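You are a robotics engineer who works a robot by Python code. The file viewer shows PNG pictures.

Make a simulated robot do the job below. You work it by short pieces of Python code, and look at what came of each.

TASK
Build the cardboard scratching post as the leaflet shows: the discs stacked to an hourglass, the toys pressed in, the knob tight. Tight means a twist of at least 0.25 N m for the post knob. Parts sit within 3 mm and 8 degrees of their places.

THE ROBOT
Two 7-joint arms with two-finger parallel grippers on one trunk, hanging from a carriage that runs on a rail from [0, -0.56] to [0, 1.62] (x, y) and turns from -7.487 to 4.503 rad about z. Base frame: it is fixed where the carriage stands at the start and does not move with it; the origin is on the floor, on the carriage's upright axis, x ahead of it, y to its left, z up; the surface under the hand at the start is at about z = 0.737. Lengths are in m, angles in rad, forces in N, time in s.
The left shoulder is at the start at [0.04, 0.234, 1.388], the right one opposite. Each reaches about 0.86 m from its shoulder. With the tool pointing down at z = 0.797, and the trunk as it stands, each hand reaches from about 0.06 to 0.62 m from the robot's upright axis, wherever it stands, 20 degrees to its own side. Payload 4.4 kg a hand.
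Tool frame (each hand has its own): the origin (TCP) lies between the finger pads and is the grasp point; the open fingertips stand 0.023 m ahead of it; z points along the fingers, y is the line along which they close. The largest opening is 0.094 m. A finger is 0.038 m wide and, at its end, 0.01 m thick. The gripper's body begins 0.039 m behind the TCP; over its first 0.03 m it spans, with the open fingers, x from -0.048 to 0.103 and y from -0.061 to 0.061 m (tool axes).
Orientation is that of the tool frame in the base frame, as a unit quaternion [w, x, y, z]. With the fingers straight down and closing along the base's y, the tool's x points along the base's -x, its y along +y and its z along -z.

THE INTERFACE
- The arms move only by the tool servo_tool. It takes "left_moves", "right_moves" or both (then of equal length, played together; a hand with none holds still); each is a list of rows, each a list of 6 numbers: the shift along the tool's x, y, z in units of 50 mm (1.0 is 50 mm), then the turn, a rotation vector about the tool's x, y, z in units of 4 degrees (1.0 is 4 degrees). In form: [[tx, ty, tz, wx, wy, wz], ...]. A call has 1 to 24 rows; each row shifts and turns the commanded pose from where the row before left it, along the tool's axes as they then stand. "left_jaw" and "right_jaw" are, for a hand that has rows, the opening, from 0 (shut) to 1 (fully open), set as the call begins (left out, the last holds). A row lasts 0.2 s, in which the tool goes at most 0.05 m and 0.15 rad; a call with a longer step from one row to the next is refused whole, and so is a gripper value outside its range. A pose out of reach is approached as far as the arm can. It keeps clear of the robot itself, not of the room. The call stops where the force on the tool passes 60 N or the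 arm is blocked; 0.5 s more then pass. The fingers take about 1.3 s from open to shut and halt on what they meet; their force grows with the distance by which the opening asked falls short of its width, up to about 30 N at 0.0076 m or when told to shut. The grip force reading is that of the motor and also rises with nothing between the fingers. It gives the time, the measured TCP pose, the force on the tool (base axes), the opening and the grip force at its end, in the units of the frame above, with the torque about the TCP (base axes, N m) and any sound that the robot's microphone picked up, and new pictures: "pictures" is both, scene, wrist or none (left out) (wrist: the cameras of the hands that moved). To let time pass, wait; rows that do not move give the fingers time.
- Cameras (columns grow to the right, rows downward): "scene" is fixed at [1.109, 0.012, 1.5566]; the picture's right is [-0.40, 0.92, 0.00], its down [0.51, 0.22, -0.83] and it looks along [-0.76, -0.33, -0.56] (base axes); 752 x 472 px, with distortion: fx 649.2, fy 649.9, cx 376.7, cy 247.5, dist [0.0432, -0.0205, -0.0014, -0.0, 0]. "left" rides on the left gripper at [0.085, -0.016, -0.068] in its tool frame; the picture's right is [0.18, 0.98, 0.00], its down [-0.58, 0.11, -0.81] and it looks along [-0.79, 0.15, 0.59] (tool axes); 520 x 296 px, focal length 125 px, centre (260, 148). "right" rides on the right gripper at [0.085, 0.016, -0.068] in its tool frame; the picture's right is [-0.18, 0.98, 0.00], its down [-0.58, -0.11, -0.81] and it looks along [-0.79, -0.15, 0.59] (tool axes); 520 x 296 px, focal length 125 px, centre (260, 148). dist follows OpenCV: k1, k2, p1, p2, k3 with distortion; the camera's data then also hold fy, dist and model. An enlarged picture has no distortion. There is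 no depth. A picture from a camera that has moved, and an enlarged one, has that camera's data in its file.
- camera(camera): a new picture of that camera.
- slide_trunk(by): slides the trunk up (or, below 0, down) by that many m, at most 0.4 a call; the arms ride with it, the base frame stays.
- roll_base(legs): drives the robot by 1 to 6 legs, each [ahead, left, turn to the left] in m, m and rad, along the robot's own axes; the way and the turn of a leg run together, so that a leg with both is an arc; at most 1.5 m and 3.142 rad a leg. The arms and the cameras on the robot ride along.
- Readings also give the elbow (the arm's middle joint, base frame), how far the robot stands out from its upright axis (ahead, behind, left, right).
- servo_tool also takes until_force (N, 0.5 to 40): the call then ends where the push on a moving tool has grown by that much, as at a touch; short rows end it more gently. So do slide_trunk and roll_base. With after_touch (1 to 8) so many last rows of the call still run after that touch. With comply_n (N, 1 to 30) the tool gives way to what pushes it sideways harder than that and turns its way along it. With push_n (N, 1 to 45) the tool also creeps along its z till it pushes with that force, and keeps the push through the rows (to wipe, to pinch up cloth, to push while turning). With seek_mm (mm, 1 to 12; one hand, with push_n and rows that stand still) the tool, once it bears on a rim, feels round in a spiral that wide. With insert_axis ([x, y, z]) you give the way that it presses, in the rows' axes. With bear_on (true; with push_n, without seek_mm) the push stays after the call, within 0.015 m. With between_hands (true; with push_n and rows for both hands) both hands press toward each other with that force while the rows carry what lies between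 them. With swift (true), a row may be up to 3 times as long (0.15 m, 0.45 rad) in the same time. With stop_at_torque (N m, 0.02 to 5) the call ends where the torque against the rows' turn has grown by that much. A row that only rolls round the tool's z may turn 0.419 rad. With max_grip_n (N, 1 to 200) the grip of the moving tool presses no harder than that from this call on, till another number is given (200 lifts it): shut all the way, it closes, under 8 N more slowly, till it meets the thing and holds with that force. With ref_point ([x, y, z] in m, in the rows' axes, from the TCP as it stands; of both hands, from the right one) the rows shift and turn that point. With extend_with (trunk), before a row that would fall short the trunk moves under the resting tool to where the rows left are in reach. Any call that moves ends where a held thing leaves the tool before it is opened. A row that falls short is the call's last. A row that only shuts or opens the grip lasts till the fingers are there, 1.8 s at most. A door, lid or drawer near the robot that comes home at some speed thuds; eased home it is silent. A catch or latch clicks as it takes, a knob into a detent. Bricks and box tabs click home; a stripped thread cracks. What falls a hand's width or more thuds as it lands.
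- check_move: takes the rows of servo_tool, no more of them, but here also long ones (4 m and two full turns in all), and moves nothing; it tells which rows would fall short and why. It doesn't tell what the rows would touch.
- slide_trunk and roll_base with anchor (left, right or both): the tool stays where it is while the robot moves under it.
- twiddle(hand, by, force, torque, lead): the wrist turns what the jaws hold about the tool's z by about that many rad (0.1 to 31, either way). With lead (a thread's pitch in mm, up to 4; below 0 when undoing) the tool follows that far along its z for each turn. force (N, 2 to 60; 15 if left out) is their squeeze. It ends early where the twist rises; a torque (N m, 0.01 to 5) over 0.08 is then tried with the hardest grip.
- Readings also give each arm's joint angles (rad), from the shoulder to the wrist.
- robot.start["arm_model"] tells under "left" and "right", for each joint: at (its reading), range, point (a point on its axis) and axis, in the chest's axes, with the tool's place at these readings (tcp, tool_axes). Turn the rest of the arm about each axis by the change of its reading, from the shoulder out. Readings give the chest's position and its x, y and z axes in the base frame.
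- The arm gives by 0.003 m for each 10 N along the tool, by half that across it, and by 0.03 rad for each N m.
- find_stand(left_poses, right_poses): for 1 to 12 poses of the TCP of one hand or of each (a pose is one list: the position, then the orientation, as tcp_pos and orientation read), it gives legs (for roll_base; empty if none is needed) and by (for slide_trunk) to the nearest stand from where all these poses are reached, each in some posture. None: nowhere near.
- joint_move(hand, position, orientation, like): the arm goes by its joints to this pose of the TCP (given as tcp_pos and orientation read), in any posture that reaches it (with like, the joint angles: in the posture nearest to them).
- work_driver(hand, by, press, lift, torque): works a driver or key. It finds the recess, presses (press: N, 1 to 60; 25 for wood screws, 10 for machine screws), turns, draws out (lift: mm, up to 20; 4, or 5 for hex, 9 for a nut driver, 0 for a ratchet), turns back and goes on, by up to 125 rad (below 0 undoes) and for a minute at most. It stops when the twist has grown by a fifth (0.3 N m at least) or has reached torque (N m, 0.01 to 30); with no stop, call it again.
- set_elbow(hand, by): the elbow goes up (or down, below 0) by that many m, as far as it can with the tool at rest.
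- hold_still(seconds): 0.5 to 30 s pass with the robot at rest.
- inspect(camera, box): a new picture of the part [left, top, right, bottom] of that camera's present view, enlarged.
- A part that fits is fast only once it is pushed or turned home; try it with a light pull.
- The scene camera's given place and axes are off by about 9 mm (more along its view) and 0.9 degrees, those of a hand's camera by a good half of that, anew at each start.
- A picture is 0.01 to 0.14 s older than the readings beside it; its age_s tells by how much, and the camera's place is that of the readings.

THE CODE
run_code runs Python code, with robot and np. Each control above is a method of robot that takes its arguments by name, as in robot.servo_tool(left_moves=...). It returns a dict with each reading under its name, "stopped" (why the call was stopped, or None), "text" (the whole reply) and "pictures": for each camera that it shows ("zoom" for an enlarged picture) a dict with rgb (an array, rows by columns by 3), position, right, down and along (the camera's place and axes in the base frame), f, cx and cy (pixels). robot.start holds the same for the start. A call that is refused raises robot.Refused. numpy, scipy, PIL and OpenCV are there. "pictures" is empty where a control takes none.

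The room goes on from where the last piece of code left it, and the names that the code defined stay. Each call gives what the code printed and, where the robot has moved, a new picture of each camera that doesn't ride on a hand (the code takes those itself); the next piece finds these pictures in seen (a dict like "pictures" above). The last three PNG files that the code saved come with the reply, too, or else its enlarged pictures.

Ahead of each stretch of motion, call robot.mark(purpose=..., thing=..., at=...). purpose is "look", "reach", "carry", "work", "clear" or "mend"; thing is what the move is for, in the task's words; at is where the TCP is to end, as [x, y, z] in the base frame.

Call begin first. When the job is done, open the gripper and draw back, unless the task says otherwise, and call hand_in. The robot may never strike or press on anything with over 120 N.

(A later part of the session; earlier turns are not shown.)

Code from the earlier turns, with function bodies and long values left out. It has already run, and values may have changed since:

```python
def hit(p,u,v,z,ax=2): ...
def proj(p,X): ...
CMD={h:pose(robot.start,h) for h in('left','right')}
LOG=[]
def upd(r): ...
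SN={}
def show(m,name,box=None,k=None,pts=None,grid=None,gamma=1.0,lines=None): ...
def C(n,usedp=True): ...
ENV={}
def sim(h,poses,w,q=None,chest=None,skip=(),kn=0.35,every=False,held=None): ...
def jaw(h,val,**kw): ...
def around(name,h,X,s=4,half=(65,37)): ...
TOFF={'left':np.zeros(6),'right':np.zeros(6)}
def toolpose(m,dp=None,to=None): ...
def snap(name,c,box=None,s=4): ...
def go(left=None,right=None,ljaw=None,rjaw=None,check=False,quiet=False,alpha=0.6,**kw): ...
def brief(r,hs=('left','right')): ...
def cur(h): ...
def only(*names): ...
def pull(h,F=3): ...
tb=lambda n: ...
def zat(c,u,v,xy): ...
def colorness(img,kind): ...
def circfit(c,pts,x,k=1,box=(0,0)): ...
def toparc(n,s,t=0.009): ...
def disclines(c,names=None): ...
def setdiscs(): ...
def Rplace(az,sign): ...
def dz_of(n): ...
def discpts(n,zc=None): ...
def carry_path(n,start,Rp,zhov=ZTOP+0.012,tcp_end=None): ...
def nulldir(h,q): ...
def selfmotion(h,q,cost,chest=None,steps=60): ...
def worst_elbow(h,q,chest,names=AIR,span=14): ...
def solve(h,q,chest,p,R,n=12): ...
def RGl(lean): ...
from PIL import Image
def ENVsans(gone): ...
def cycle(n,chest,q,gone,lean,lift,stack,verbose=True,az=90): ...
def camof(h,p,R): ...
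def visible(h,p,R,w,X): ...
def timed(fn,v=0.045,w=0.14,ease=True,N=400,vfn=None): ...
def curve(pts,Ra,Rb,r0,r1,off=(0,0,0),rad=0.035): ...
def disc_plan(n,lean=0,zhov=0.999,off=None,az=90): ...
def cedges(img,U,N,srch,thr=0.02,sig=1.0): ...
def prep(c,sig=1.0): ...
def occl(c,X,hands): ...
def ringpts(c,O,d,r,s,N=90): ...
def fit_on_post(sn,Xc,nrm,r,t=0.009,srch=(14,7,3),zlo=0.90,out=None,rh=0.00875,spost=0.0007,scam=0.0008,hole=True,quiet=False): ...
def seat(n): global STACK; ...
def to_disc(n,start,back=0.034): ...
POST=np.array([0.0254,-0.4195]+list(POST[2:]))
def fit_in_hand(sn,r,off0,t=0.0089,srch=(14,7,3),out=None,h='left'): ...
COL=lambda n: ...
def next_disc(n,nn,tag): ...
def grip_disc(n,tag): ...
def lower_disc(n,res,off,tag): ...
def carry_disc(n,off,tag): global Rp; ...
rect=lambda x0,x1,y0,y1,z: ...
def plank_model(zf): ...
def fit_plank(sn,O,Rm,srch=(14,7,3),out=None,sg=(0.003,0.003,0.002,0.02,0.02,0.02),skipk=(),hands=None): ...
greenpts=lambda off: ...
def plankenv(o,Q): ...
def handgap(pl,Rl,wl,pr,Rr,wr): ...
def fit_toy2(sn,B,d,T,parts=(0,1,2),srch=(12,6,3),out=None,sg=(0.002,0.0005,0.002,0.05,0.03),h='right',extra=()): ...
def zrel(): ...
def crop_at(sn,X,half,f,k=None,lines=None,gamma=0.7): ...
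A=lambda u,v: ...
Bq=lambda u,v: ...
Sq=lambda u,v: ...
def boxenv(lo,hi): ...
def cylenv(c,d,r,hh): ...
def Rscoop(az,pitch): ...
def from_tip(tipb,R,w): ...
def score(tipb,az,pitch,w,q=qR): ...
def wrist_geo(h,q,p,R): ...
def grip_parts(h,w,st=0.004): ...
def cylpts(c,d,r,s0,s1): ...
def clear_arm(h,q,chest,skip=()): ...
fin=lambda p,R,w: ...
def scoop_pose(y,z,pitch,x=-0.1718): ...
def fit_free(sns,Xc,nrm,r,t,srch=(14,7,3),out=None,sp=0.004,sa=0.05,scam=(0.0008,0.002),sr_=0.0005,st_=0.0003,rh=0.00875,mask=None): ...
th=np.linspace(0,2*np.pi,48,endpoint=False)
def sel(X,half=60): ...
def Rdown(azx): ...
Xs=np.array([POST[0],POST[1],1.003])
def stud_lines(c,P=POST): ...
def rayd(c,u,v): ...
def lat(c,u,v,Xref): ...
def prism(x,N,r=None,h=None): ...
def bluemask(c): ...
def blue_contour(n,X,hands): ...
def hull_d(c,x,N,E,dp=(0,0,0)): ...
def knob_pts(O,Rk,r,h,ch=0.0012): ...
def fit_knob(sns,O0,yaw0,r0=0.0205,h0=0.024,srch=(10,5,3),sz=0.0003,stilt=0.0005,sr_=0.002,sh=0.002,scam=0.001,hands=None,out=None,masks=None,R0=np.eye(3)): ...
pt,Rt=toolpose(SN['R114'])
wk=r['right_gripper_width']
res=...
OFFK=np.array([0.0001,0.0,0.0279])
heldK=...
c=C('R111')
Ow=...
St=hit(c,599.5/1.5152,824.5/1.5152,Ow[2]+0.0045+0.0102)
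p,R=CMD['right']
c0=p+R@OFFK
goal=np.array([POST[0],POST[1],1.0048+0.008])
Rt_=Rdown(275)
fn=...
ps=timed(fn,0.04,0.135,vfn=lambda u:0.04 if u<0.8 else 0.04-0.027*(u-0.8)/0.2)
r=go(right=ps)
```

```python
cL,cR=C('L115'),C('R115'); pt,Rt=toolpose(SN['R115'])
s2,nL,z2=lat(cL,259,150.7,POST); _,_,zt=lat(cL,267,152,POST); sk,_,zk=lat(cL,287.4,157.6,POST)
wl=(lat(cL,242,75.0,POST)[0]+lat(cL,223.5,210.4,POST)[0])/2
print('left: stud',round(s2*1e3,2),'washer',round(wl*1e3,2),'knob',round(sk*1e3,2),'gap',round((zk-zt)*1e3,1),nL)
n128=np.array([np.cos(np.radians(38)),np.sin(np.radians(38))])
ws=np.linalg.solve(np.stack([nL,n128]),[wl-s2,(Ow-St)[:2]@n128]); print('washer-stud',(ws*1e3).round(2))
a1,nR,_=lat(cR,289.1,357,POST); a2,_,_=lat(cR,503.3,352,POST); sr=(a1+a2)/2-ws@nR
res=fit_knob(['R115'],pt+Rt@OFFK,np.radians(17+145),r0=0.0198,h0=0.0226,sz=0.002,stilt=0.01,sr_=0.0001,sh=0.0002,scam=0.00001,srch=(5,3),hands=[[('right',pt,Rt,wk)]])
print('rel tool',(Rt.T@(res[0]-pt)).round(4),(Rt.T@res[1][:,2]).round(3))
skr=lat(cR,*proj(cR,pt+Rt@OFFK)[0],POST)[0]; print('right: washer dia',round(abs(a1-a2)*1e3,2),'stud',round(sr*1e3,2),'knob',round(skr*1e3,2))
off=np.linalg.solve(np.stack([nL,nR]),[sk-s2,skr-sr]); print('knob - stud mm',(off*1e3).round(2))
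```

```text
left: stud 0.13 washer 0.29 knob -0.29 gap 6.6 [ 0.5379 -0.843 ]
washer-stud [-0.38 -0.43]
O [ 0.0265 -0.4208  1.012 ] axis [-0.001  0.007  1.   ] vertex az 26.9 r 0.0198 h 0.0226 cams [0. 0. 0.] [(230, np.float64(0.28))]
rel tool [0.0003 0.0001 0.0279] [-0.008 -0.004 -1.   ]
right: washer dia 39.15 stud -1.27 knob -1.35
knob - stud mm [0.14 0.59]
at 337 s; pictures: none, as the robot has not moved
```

```python
pc,Rc=CMD['right']; d=np.r_[-0.8*off,0]
ps=[(pc+d+[0,0,-dz],Rt_) for dz in (0.003,0.0055,0.007,0.0082,0.0094,0.0106,0.0118)]
r=go(right=ps,alpha=0.3,until_force=4)
around('L116','left',Xs,6,(43,25)); snap('R116','right',[195,50,325,170],6)
show('L116','a.png',box=[190,60,380,250],gamma=0.5,grid=10); show('R116','b.png',gamma=0.6)
```

```text
right err mm [0.5 0.2 0.8] deg [-0.08  0.3  -0.15]
t 338.6 stopped: None
  right [ 0.0254 -0.4204  1.0299] z [-0.006 -0.001 -1.   ] y [-0.996 -0.086  0.006] F [0.7, -0.6, 0.2] M [0.01, -0.01, 0.02] w 0.0389 g 30.0 elb [-0.3002, -0.4516, 1.1984] q [0.405, 0.923, -0.935, 2.199, 0.852, -1.613, -1.492]
a.png box [190, 60, 380, 250] k 5.2632
b.png box [0, 0, 780, 720] k 1.3889
at 339 s; pictures: scene, a.png, b.png
```

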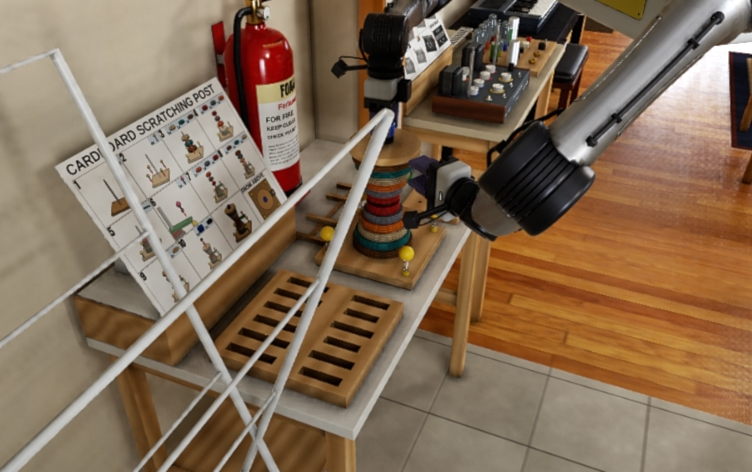

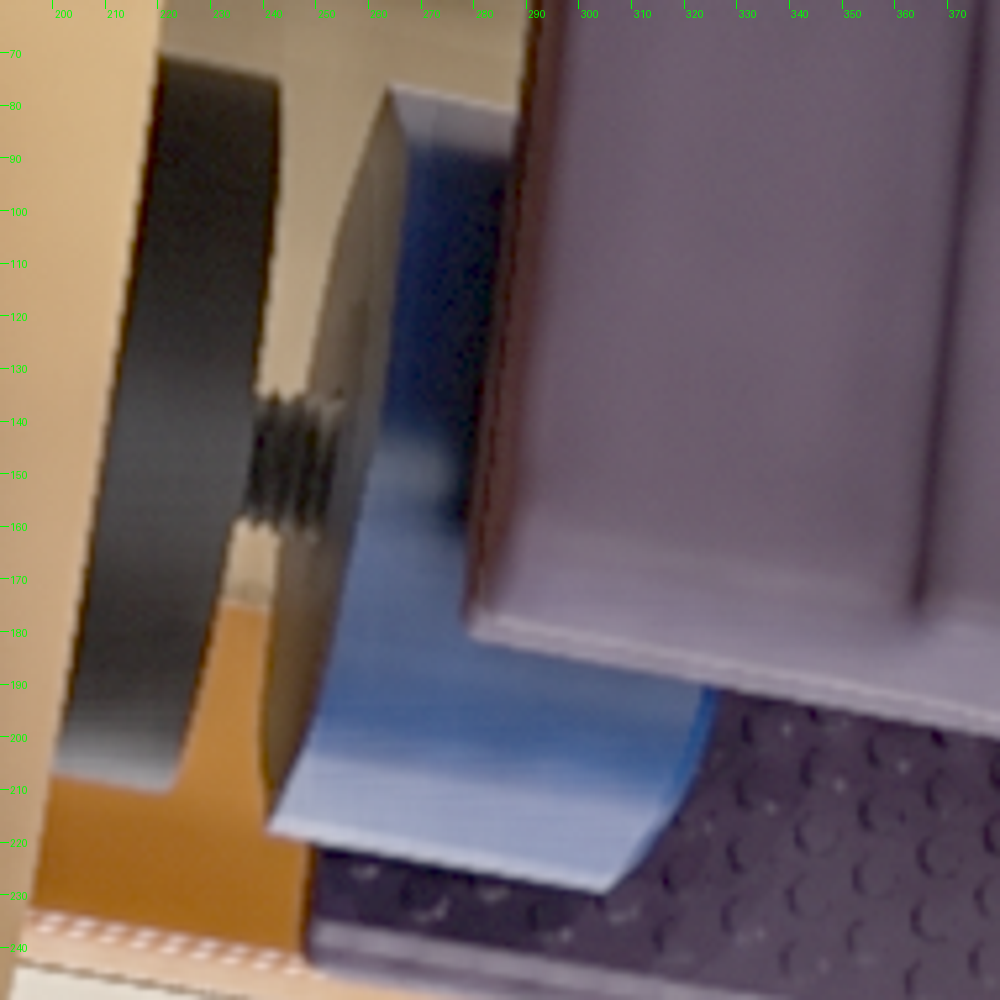

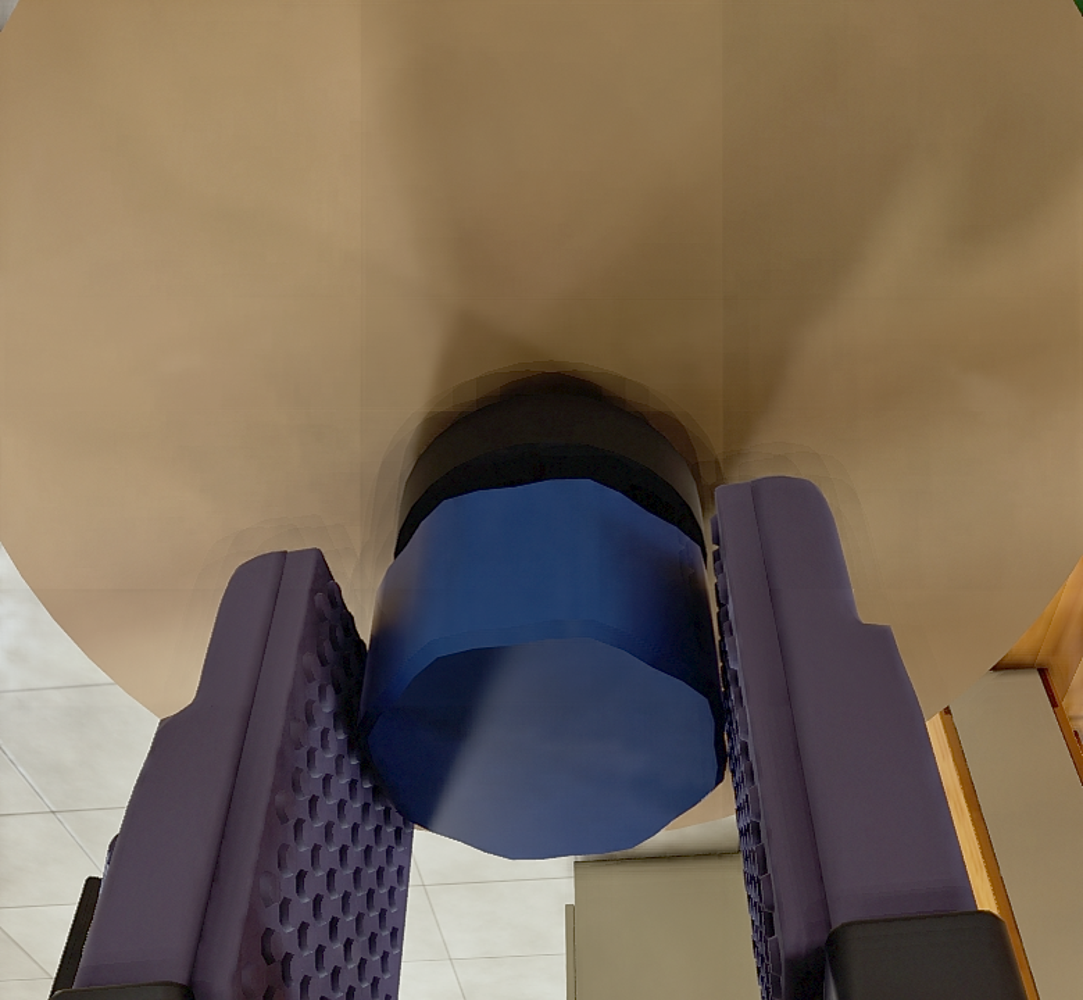

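```python
robot.mark(purpose='work',thing='post knob',at=[float(POST[0]),float(POST[1]),1.023])
rows=[[0]*6]*4+[[0,0,0,0,0,3.0]]+[[0,0,0,0,0,5.4]]*9+[[0,0,0,0,0,3.0]]
r=upd(robot.servo_tool(right_moves=rows,push_n=4,stop_at_torque=0.2)); LOG.append(r['text']); CMD['right']=cur('right'); brief(r,['right'])
print([l for l in r['text'].split('\n') if not any(l.startswith(s) for s in('clock','left_','right_','trunk travel','robot x','stands out','chest'))])
around('L117','left',Xs,6,(43,25)); snap('R117','right',[195,50,325,170],6)
show('L117','a.png',box=[190,60,380,250],gamma=0.5,grid=10); show('R117','b.png',gamma=0.6)
```

```text
t 342.1 stopped: None
  right [ 0.0249 -0.4208  1.0263] z [ 0.003  0.002 -1.   ] y [ 0.837 -0.547  0.002] F [-3.0, 3.9, 1.5] M [0.02, 0.01, 0.02] w 0.0389 g 29.7 elb [-0.2498, -0.2884, 1.072] q [-0.023, 0.412, -0.239, 2.196, 0.443, -2.025, 1.749]
["right joints allow a turn about the tool's z of: [1.222, -5.585]"]
a.png box [190, 60, 380, 250] k 5.2632
b.png box [0, 0, 780, 720] k 1.3889
at 342 s; pictures: scene, a.png, b.png
```

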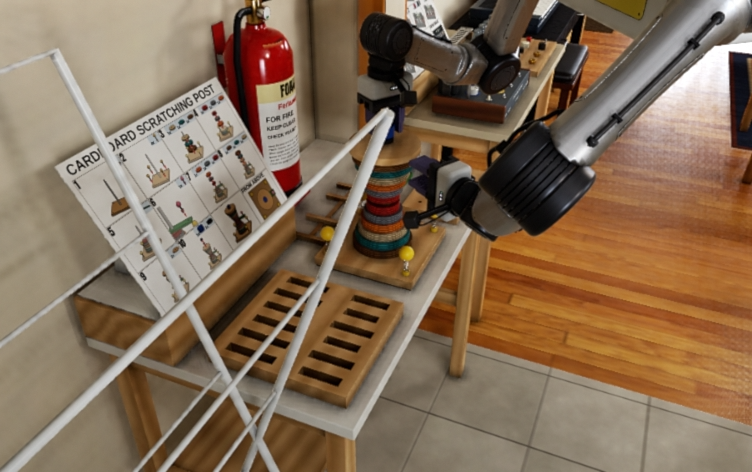

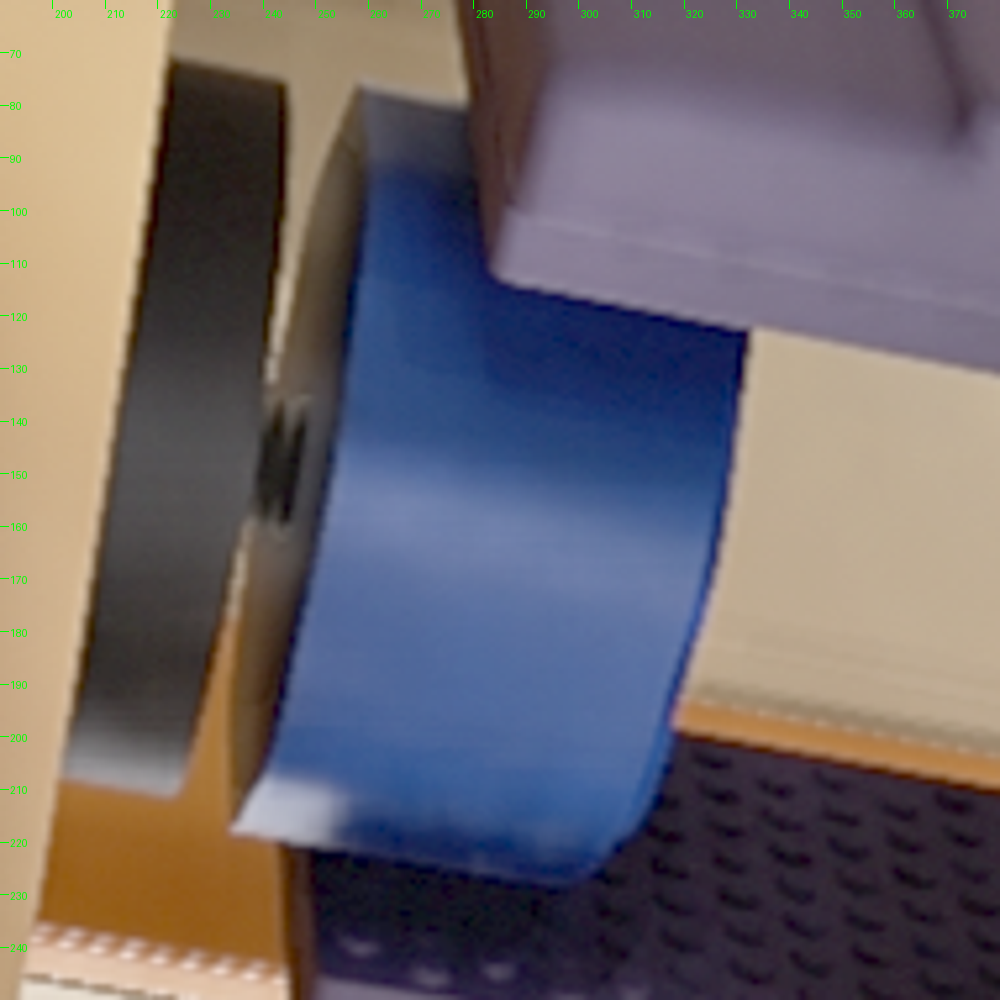

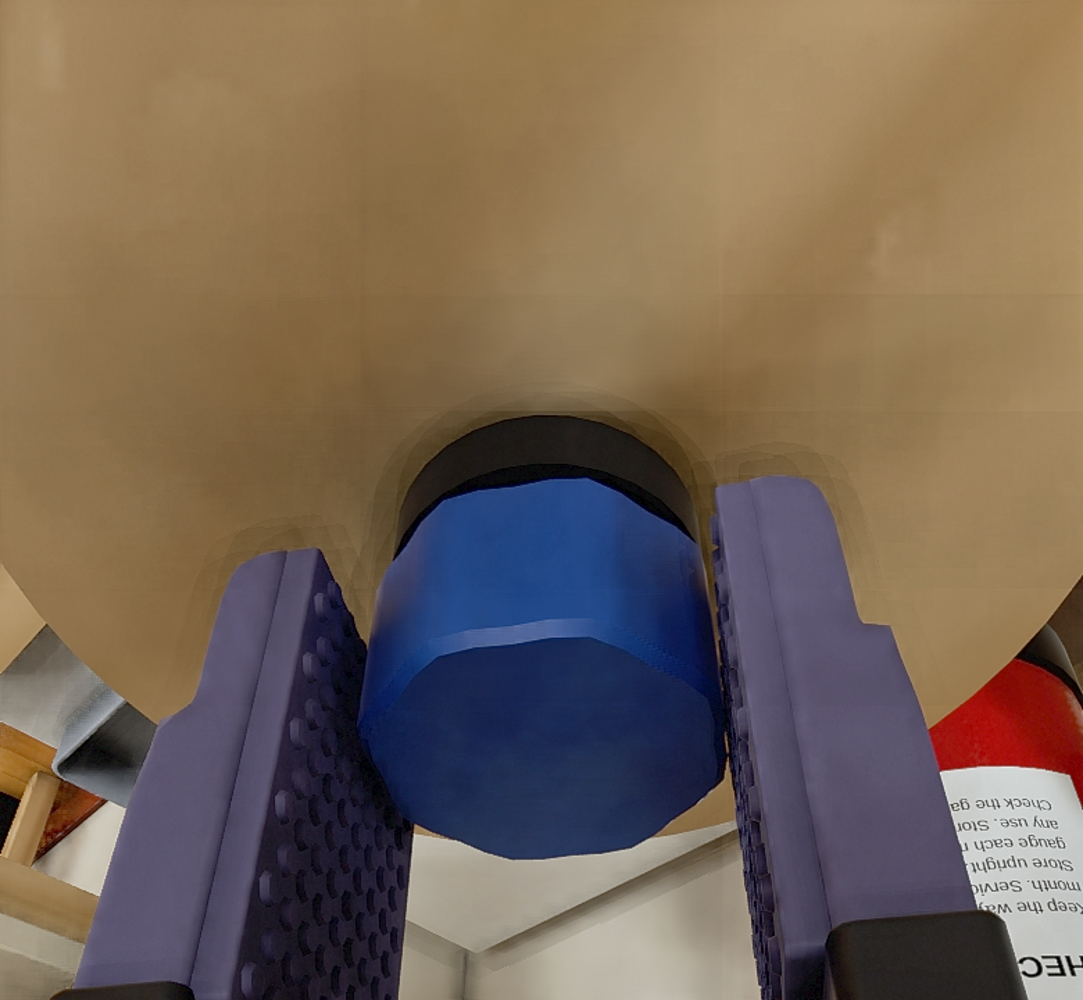

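```python
r=jaw('right',0.048/0.094)
rows=[[0,0,0,0,0,-3.0]]+[[0,0,0,0,0,-5.8]]*10+[[0,0,0,0,0,-3.0]]
rr=robot.check_move(right_moves=rows); print(rr['text']); assert 'every row is in reach' in rr['text']
r=upd(robot.servo_tool(right_moves=rows)); LOG.append(r['text']); CMD['right']=cur('right'); brief(r,['right'])
print([l for l in r['text'].split('\n') if 'allow' in l and 'right' in l])
around('L118','left',Xs,6,(43,25)); snap('R118','right',[195,50,325,170],6); pt,Rt=toolpose(SN['R118'])
best=min((fit_knob(['R118'],pt+Rt@OFFK,y0,r0=0.0198,h0=0.0226,sz=0.001,stilt=0.005,sr_=0.0001,sh=0.0002,scam=0.00001,srch=(10,5,3),hands=[[('right',pt,Rt,0.048)]],out='k%d.png'%i)+(i,) for i,y0 in enumerate((0,0.26,0.52))),key=lambda a:a[4])
print('rel tool',(Rt.T@(best[0]-pt)).round(4),best[5]); Image.open('k%d.png'%best[5]).save('b.png')
show('L118','a.png',box=[190,60,380,250],gamma=0.5,grid=10); show('R118','c.png',gamma=0.6)
```

```text
t 343.2 stopped: None
  right [ 0.0259 -0.4219  1.0254] z [-0.006 -0.001 -1.   ] y [ 0.837 -0.547 -0.005] F [0.1, 0.6, 0.7] M [0.02, 0.0, -0.01] w 0.0481 g 0.0 elb [-0.2526, -0.2975, 1.0774] q [-0.014, 0.438, -0.269, 2.187, 0.461, -2.011, 1.78]
every row is in reach
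t 346.0 stopped: None
  right [ 0.0253 -0.422   1.0257] z [-0.009 -0.002 -1.   ] y [-0.735 -0.678  0.008] F [0.3, 0.0, 0.5] M [0.01, 0.0, 0.0] w 0.0481 g 0.2 elb [-0.2866, -0.4903, 1.251] q [0.705, 1.004, -1.312, 2.19, 0.925, -1.442, -2.023]
["right joints allow a turn about the tool's z of: [5.585, -1.047]"]
O [ 0.0257 -0.4206  0.9984] axis [-0.001  0.001  1.   ] vertex az 34.5 r 0.0198 h 0.0226 cams [ 0. -0. -0.] [(426, np.float64(0.4))]
O [ 0.0252 -0.4214  0.9987] axis [-0.002 -0.001  1.   ] vertex az 22.1 r 0.0198 h 0.0226 cams [ 0. -0. -0.] [(338, np.float64(0.68))]
O [ 0.0256 -0.4206  0.9984] axis [-0.001  0.001  1.   ] vertex az 34.1 r 0.0198 h 0.0226 cams [ 0. -0. -0.] [(428, np.float64(0.37))]
rel tool [-0.0009 -0.0004  0.0278] 0
a.png box [190, 60, 380, 250] k 5.2632
c.png box [0, 0, 780, 720] k 1.3889
at 346 s; pictures: scene, b.png, a.png, c.png
```

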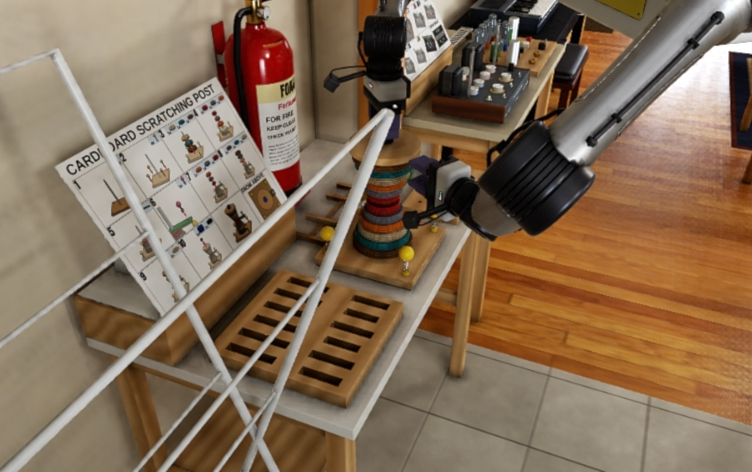

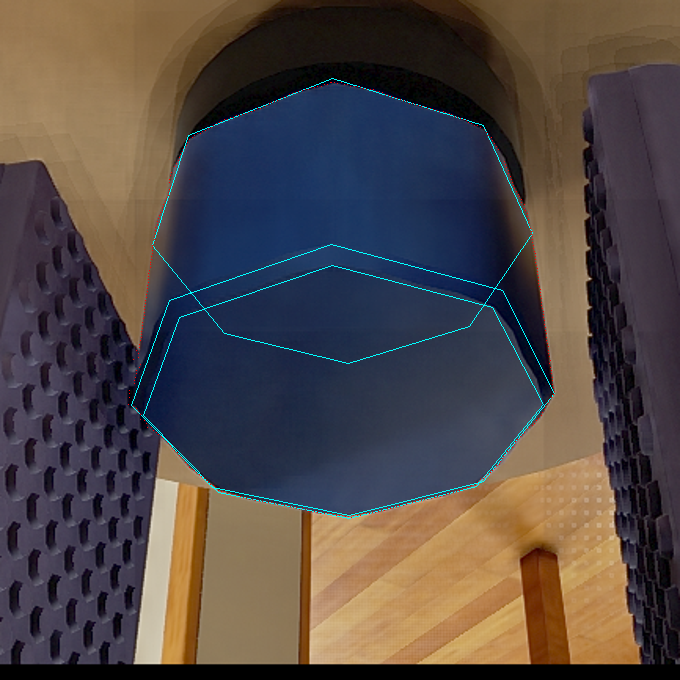

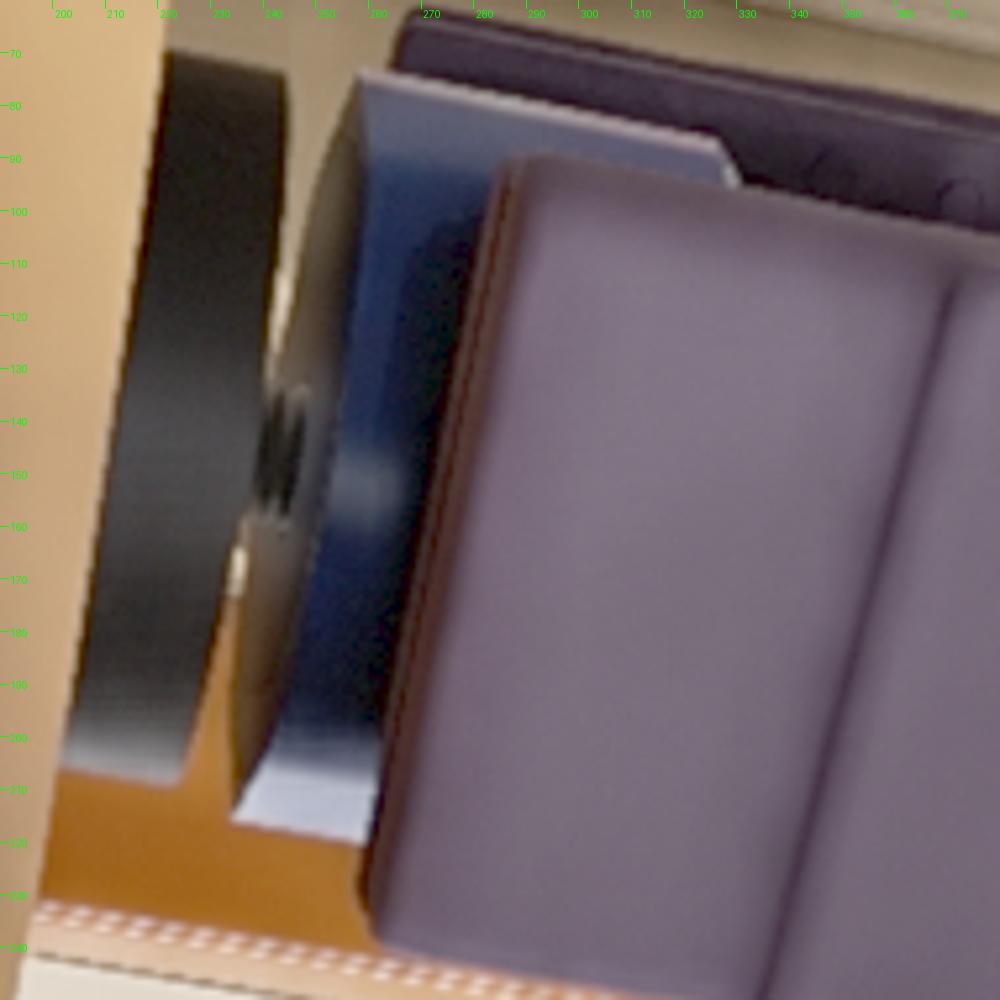

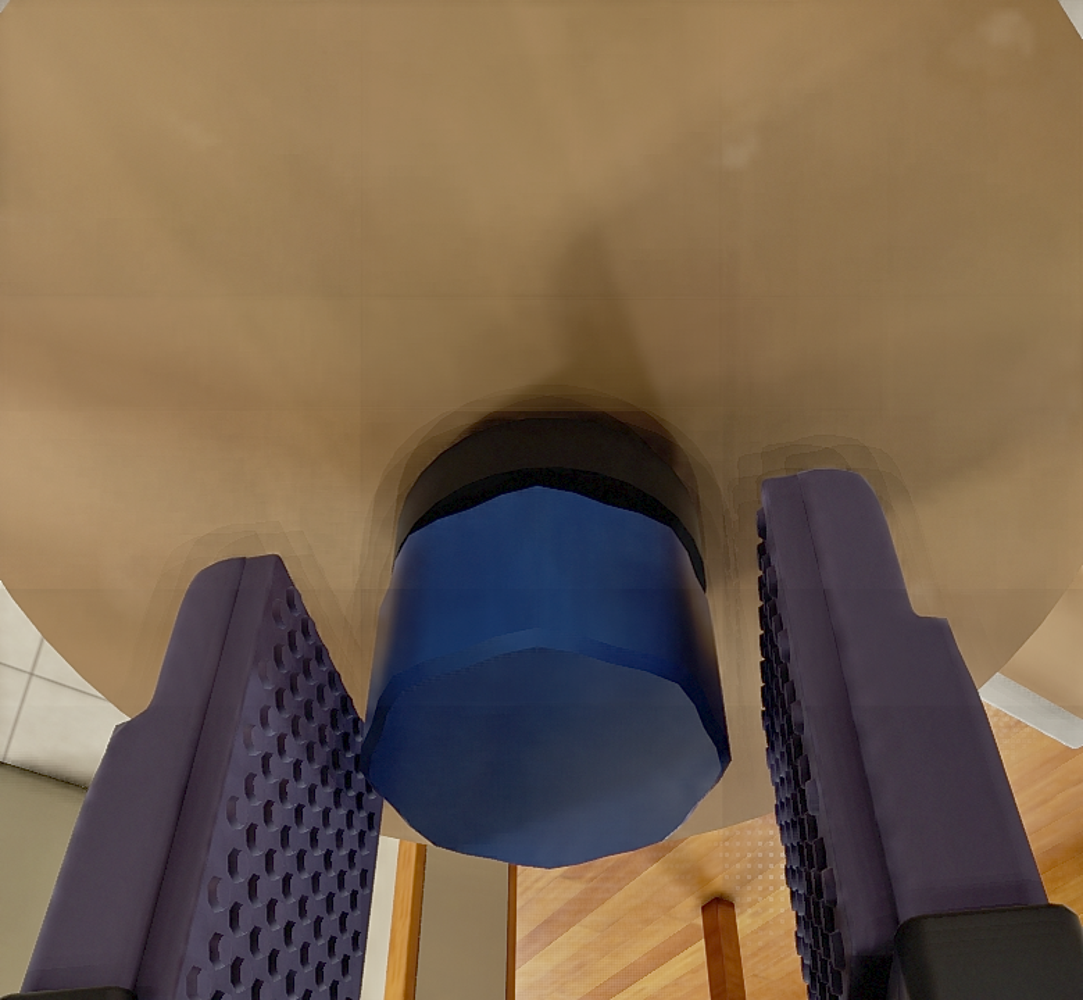

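```python
pc,Rc=CMD['right']; azx=np.degrees(np.arctan2(Rc[1,0],Rc[0,0])); Rn=Rdown(azx)
tip=pc+Rc@np.array([-0.0009,-0.0004,0.0165]); tgt=(tip-Rn@[0,0,0.0165],Rn)
r=go(right=[tgt],alpha=0.3)
r=upd(robot.twiddle(hand='right',by=14.0,force=10,torque=0.33,lead=1.25)); LOG.append(r['text']); CMD['right']=cur('right'); brief(r,['right'])
print([l for l in r['text'].split('\n') if not any(l.startswith(s) for s in('clock','left_','right_','trunk travel','robot x','stands out','chest'))])
around('L119','left',Xs,6,(43,25)); snap('R119','right',[195,50,325,170],6); snap('L119f','left',[40,0,440,222],3)
show('L119','a.png',box=[190,60,380,250],gamma=0.5,grid=10); show('R119','b.png',gamma=0.6); show('L119f','c.png',gamma=0.7)
```

```text
right err mm [0.6 0.8 1.2] deg [ 0.07 -0.2   0.11]
t 346.5 stopped: None
  right [ 0.0256 -0.4203  1.0271] z [ 0.004  0.002 -1.   ] y [-0.733 -0.68  -0.004] F [0.5, -0.1, -0.1] M [-0.01, 0.0, 0.0] w 0.0481 g 0.1 elb [-0.2878, -0.493, 1.2488] q [0.7, 1.009, -1.311, 2.196, 0.923, -1.431, -2.023]
t 405.8 stopped: None
  right [ 0.0223 -0.4202  1.0213] z [ 0.012 -0.005 -1.   ] y [-0.322 -0.947  0.001] F [-0.3, -0.1, 0.3] M [0.02, 0.0, -0.01] w 0.0591 g 0.1 elb [-0.2515, -0.2742, 1.0665] q [-0.051, 0.375, -0.206, 2.196, 0.401, -2.016, 3.019]
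['fingers rolled: 10.891', 'strokes: 9']
a.png box [190, 60, 380, 250] k 5.2632
b.png box [0, 0, 780, 720] k 1.3889
c.png box [0, 0, 1200, 666] k 1.1667
at 406 s; pictures: scene, a.png, b.png, c.png
```

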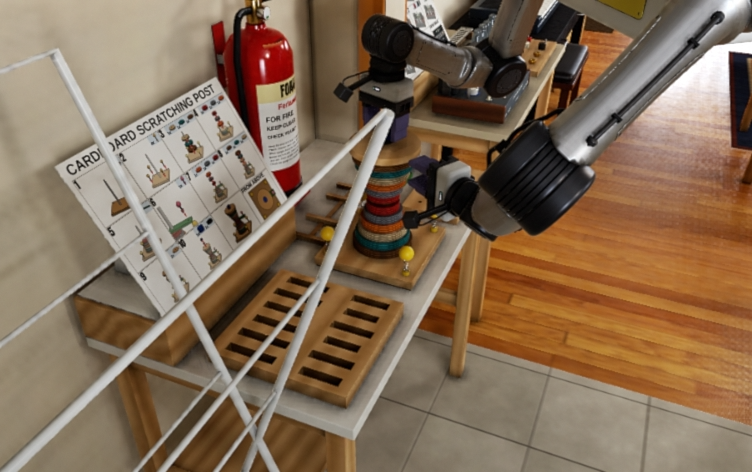

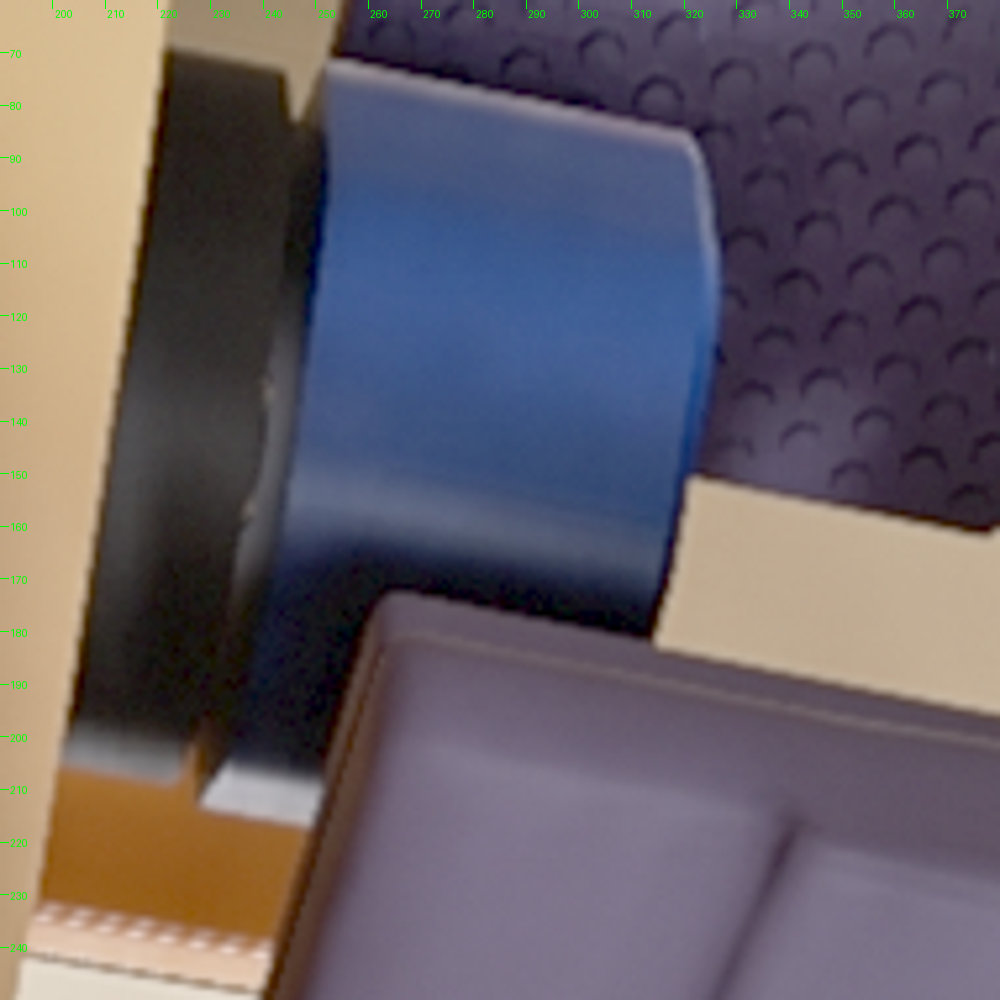

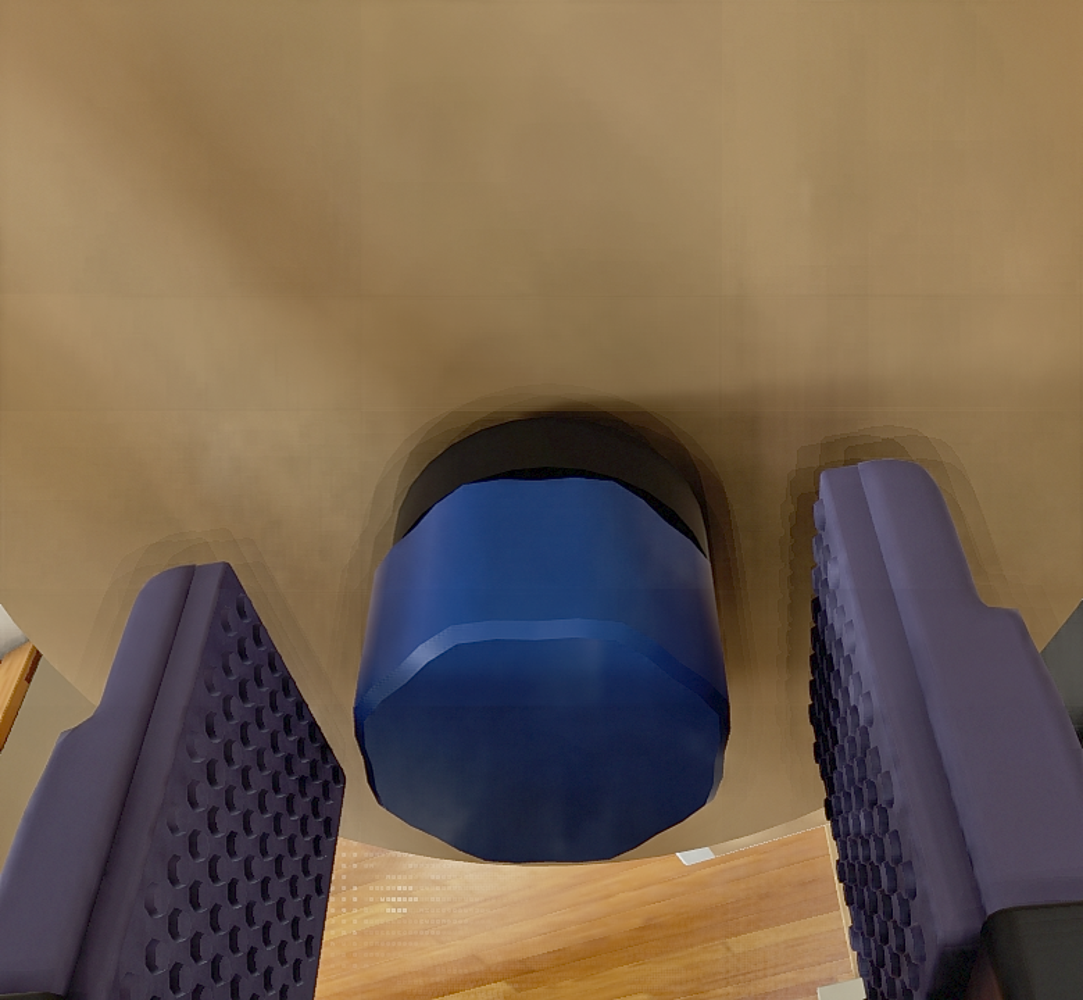

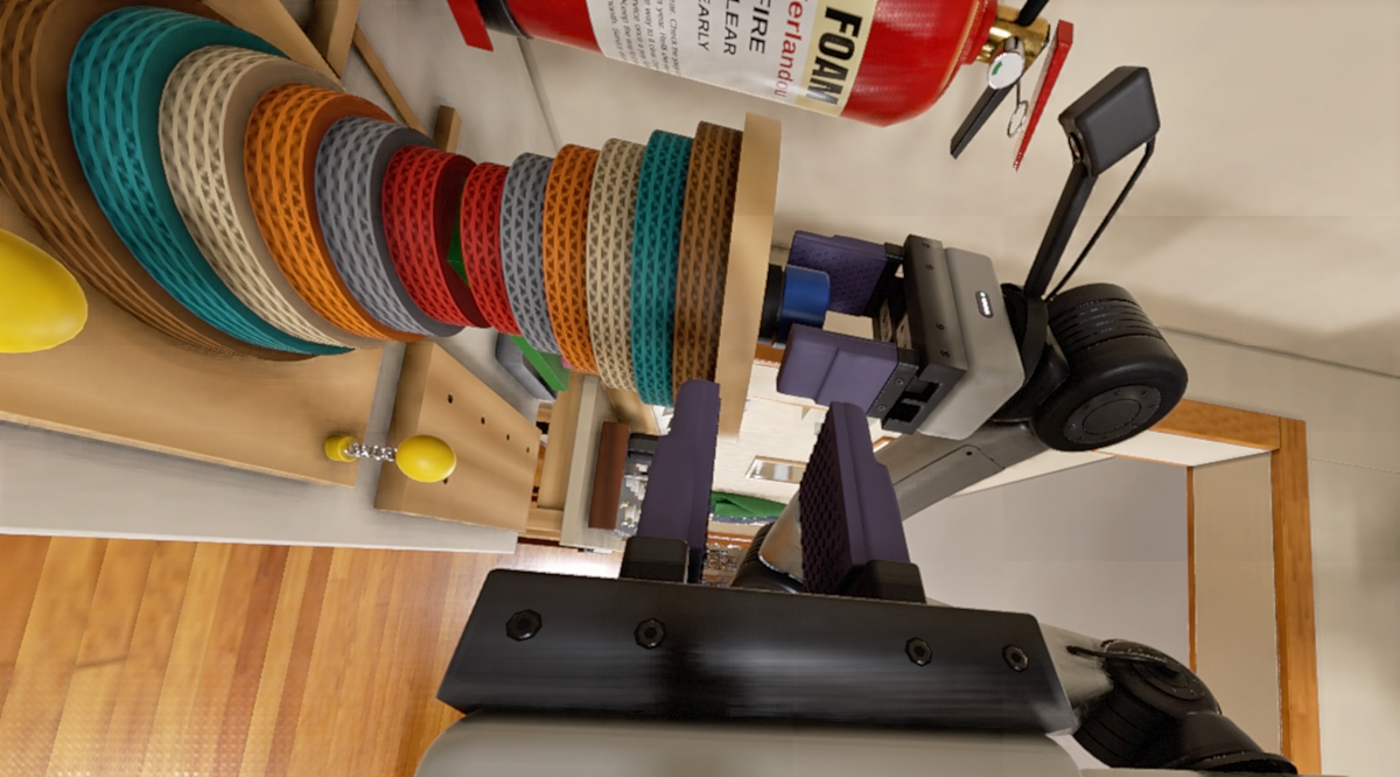

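```python
def knob_rel(name,w,yaws=(0,0.26,0.52)):
    snap(name,'right',[195,50,325,170],6); pt,Rt=toolpose(SN[name]); import io,contextlib
    with contextlib.redirect_stdout(io.StringIO()):
        best=min((fit_knob([name],pt+Rt@OFFK,y0,r0=0.0198,h0=0.0226,sz=0.002,stilt=0.005,sr_=0.0001,sh=0.0002,scam=0.00001,srch=(14,7,3),hands=[[('right',pt,Rt,w)]]) for y0 in yaws),key=lambda a:a[4])
    rel=Rt.T@(best[0]-pt); print('knob',best[0].round(4),'rel tool',rel.round(4),'vertex az',(np.degrees(np.arctan2(best[1][1,0],best[1][0,0]))%45).round(1),'cost',round(best[4],2)); return rel
def extra(r): print([l for l in r['text'].split('\n') if not any(l.startswith(s) for s in('clock','left','right_','trunk travel','robot x','stands out','chest'))])
def roll_rows(a,step=5.8):
    u=np.degrees(abs(a))/4; n=int(np.ceil((u-step)/step))+2; wt=np.ones(n); wt[0]=wt[-1]=0.5
    return [[0,0,0,0,0,float(np.sign(a)*u*k/wt.sum())] for k in wt]
rows=roll_rows(-5.3); rr=robot.check_move(right_moves=rows); print(len(rows),rr['text']); assert 'every row is in reach' in rr['text']
r=upd(robot.servo_tool(right_moves=rows,right_jaw=0.05/0.094)); LOG.append(r['text']); CMD['right']=cur('right'); brief(r,['right']); extra(r)
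rel=knob_rel('R120',0.05); show('R120','b.png',gamma=0.6)
```

```text
15 every row is in reach
t 409.3 stopped: None
  right [ 0.0235 -0.4191  1.0225] z [ 0.013 -0.003 -1.   ] y [-0.965 -0.26  -0.012] F [0.2, -0.6, 0.3] M [0.01, 0.03, -0.02] w 0.0504 g 0.1 elb [-0.2908, -0.4915, 1.2499] q [0.696, 1.016, -1.323, 2.192, 0.904, -1.407, -1.538]
["right joints allow a turn about the tool's z of: [5.236, -1.571]"]
knob [ 0.0258 -0.4207  0.996 ] rel tool [ 0.0002 -0.0011  0.0261] vertex az 40.9 cost 0.9
b.png box [0, 0, 780, 720] k 1.3889
at 409 s; pictures: scene, b.png
```

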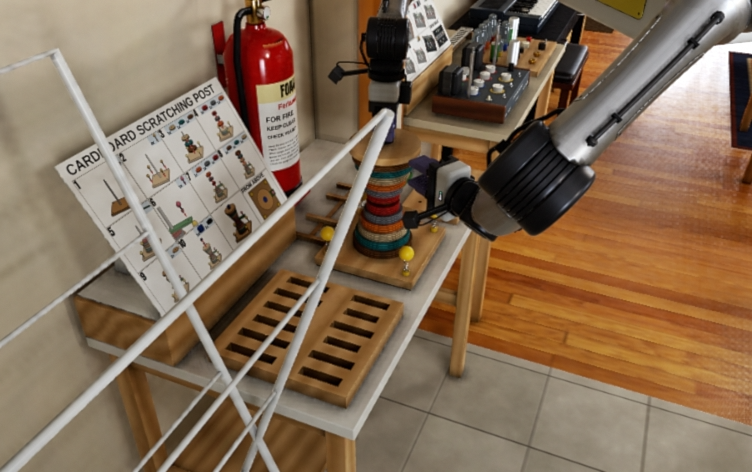

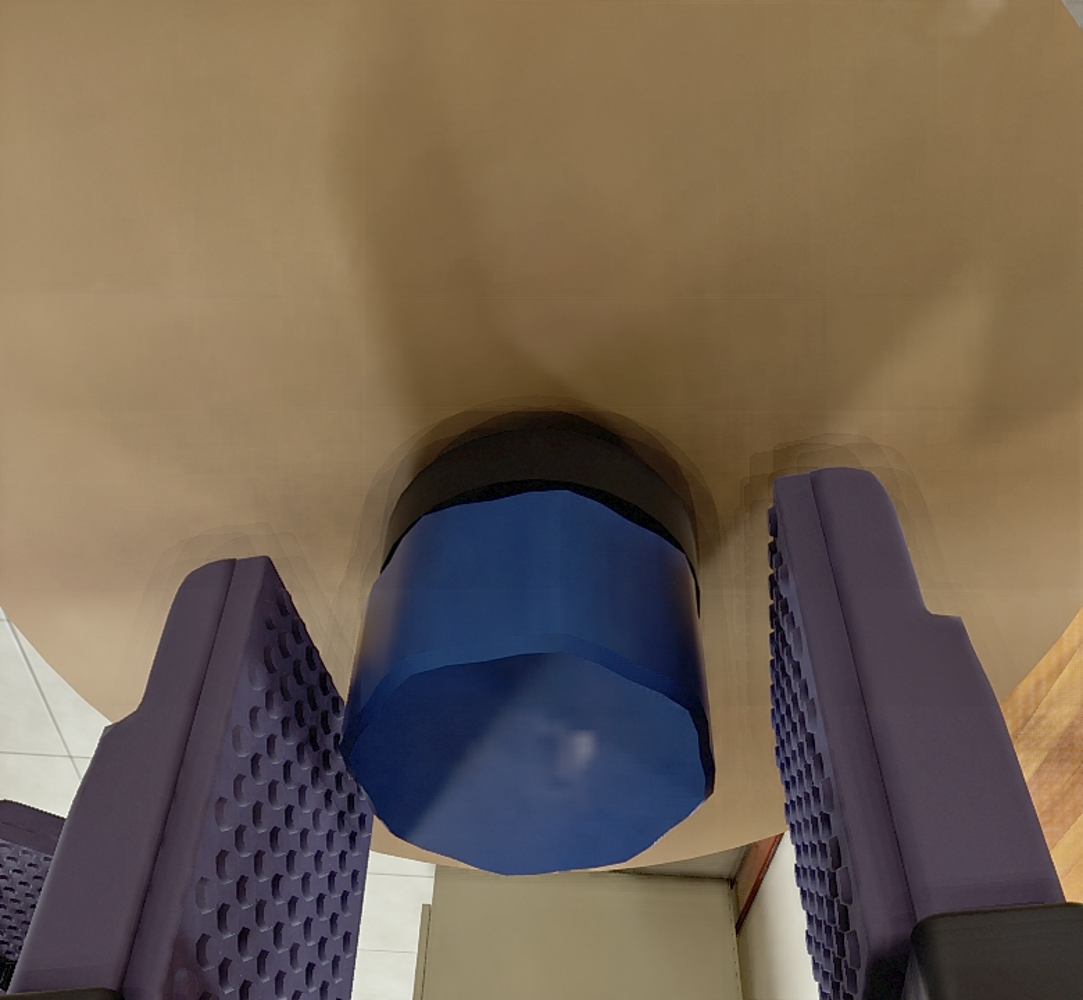

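```python
def regrip(rel,grip,dz=0.0,n=4):
    pc,Rc=CMD['right']; azx=np.degrees(np.arctan2(Rc[1,0],Rc[0,0])); Rn=Rdown(azx)
    tip=pc+Rc@np.array([0.85*rel[0],0.85*rel[1],rel[2]]); tgt=(tip-Rn@[0,0,rel[2]]+[0,0,dz],Rn)
    return go(right=[tgt]*n,rjaw=0.0,alpha=0.3,max_grip_n=grip)
r=regrip(rel,12,dz=0.001,n=5)
assert r['right_gripper_force']>6
rows=roll_rows(3.5,4.6)
r=upd(robot.servo_tool(right_moves=rows,push_n=2,stop_at_torque=0.15)); LOG.append(r['text']); CMD['right']=cur('right'); brief(r,['right']); extra(r)
around('L121','left',Xs,6,(43,25)); show('L121','a.png',box=[190,60,380,250],gamma=0.5,grid=10)
```

```text
right err mm [-0.2 -1.  -0.1] deg [-0.09  0.02  0.14]
t 410.4 stopped: None
  right [ 0.0244 -0.4208  1.0239] z [-0.    -0.001 -1.   ] y [-0.965 -0.262  0.   ] F [-0.7, -0.1, 0.6] M [-0.01, -0.02, -0.01] w 0.0394 g 10.9 elb [-0.2868, -0.4942, 1.2503] q [0.705, 1.005, -1.323, 2.189, 0.916, -1.428, -1.538]
t 413.3 stopped: None
  right [ 0.0247 -0.4197  1.0242] z [ 0.002  0.002 -1.   ] y [ 0.995 -0.098  0.001] F [0.5, 2.1, 0.1] M [-0.02, 0.02, 0.07] w 0.0395 g 10.8 elb [-0.3012, -0.3994, 1.1473] q [0.18, 0.78, -0.642, 2.189, 0.74, -1.754, 1.667]
["right joints allow a turn about the tool's z of: [1.745, -5.061]"]
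a.png box [190, 60, 380, 250] k 5.2632
at 413 s; pictures: scene, a.png
```

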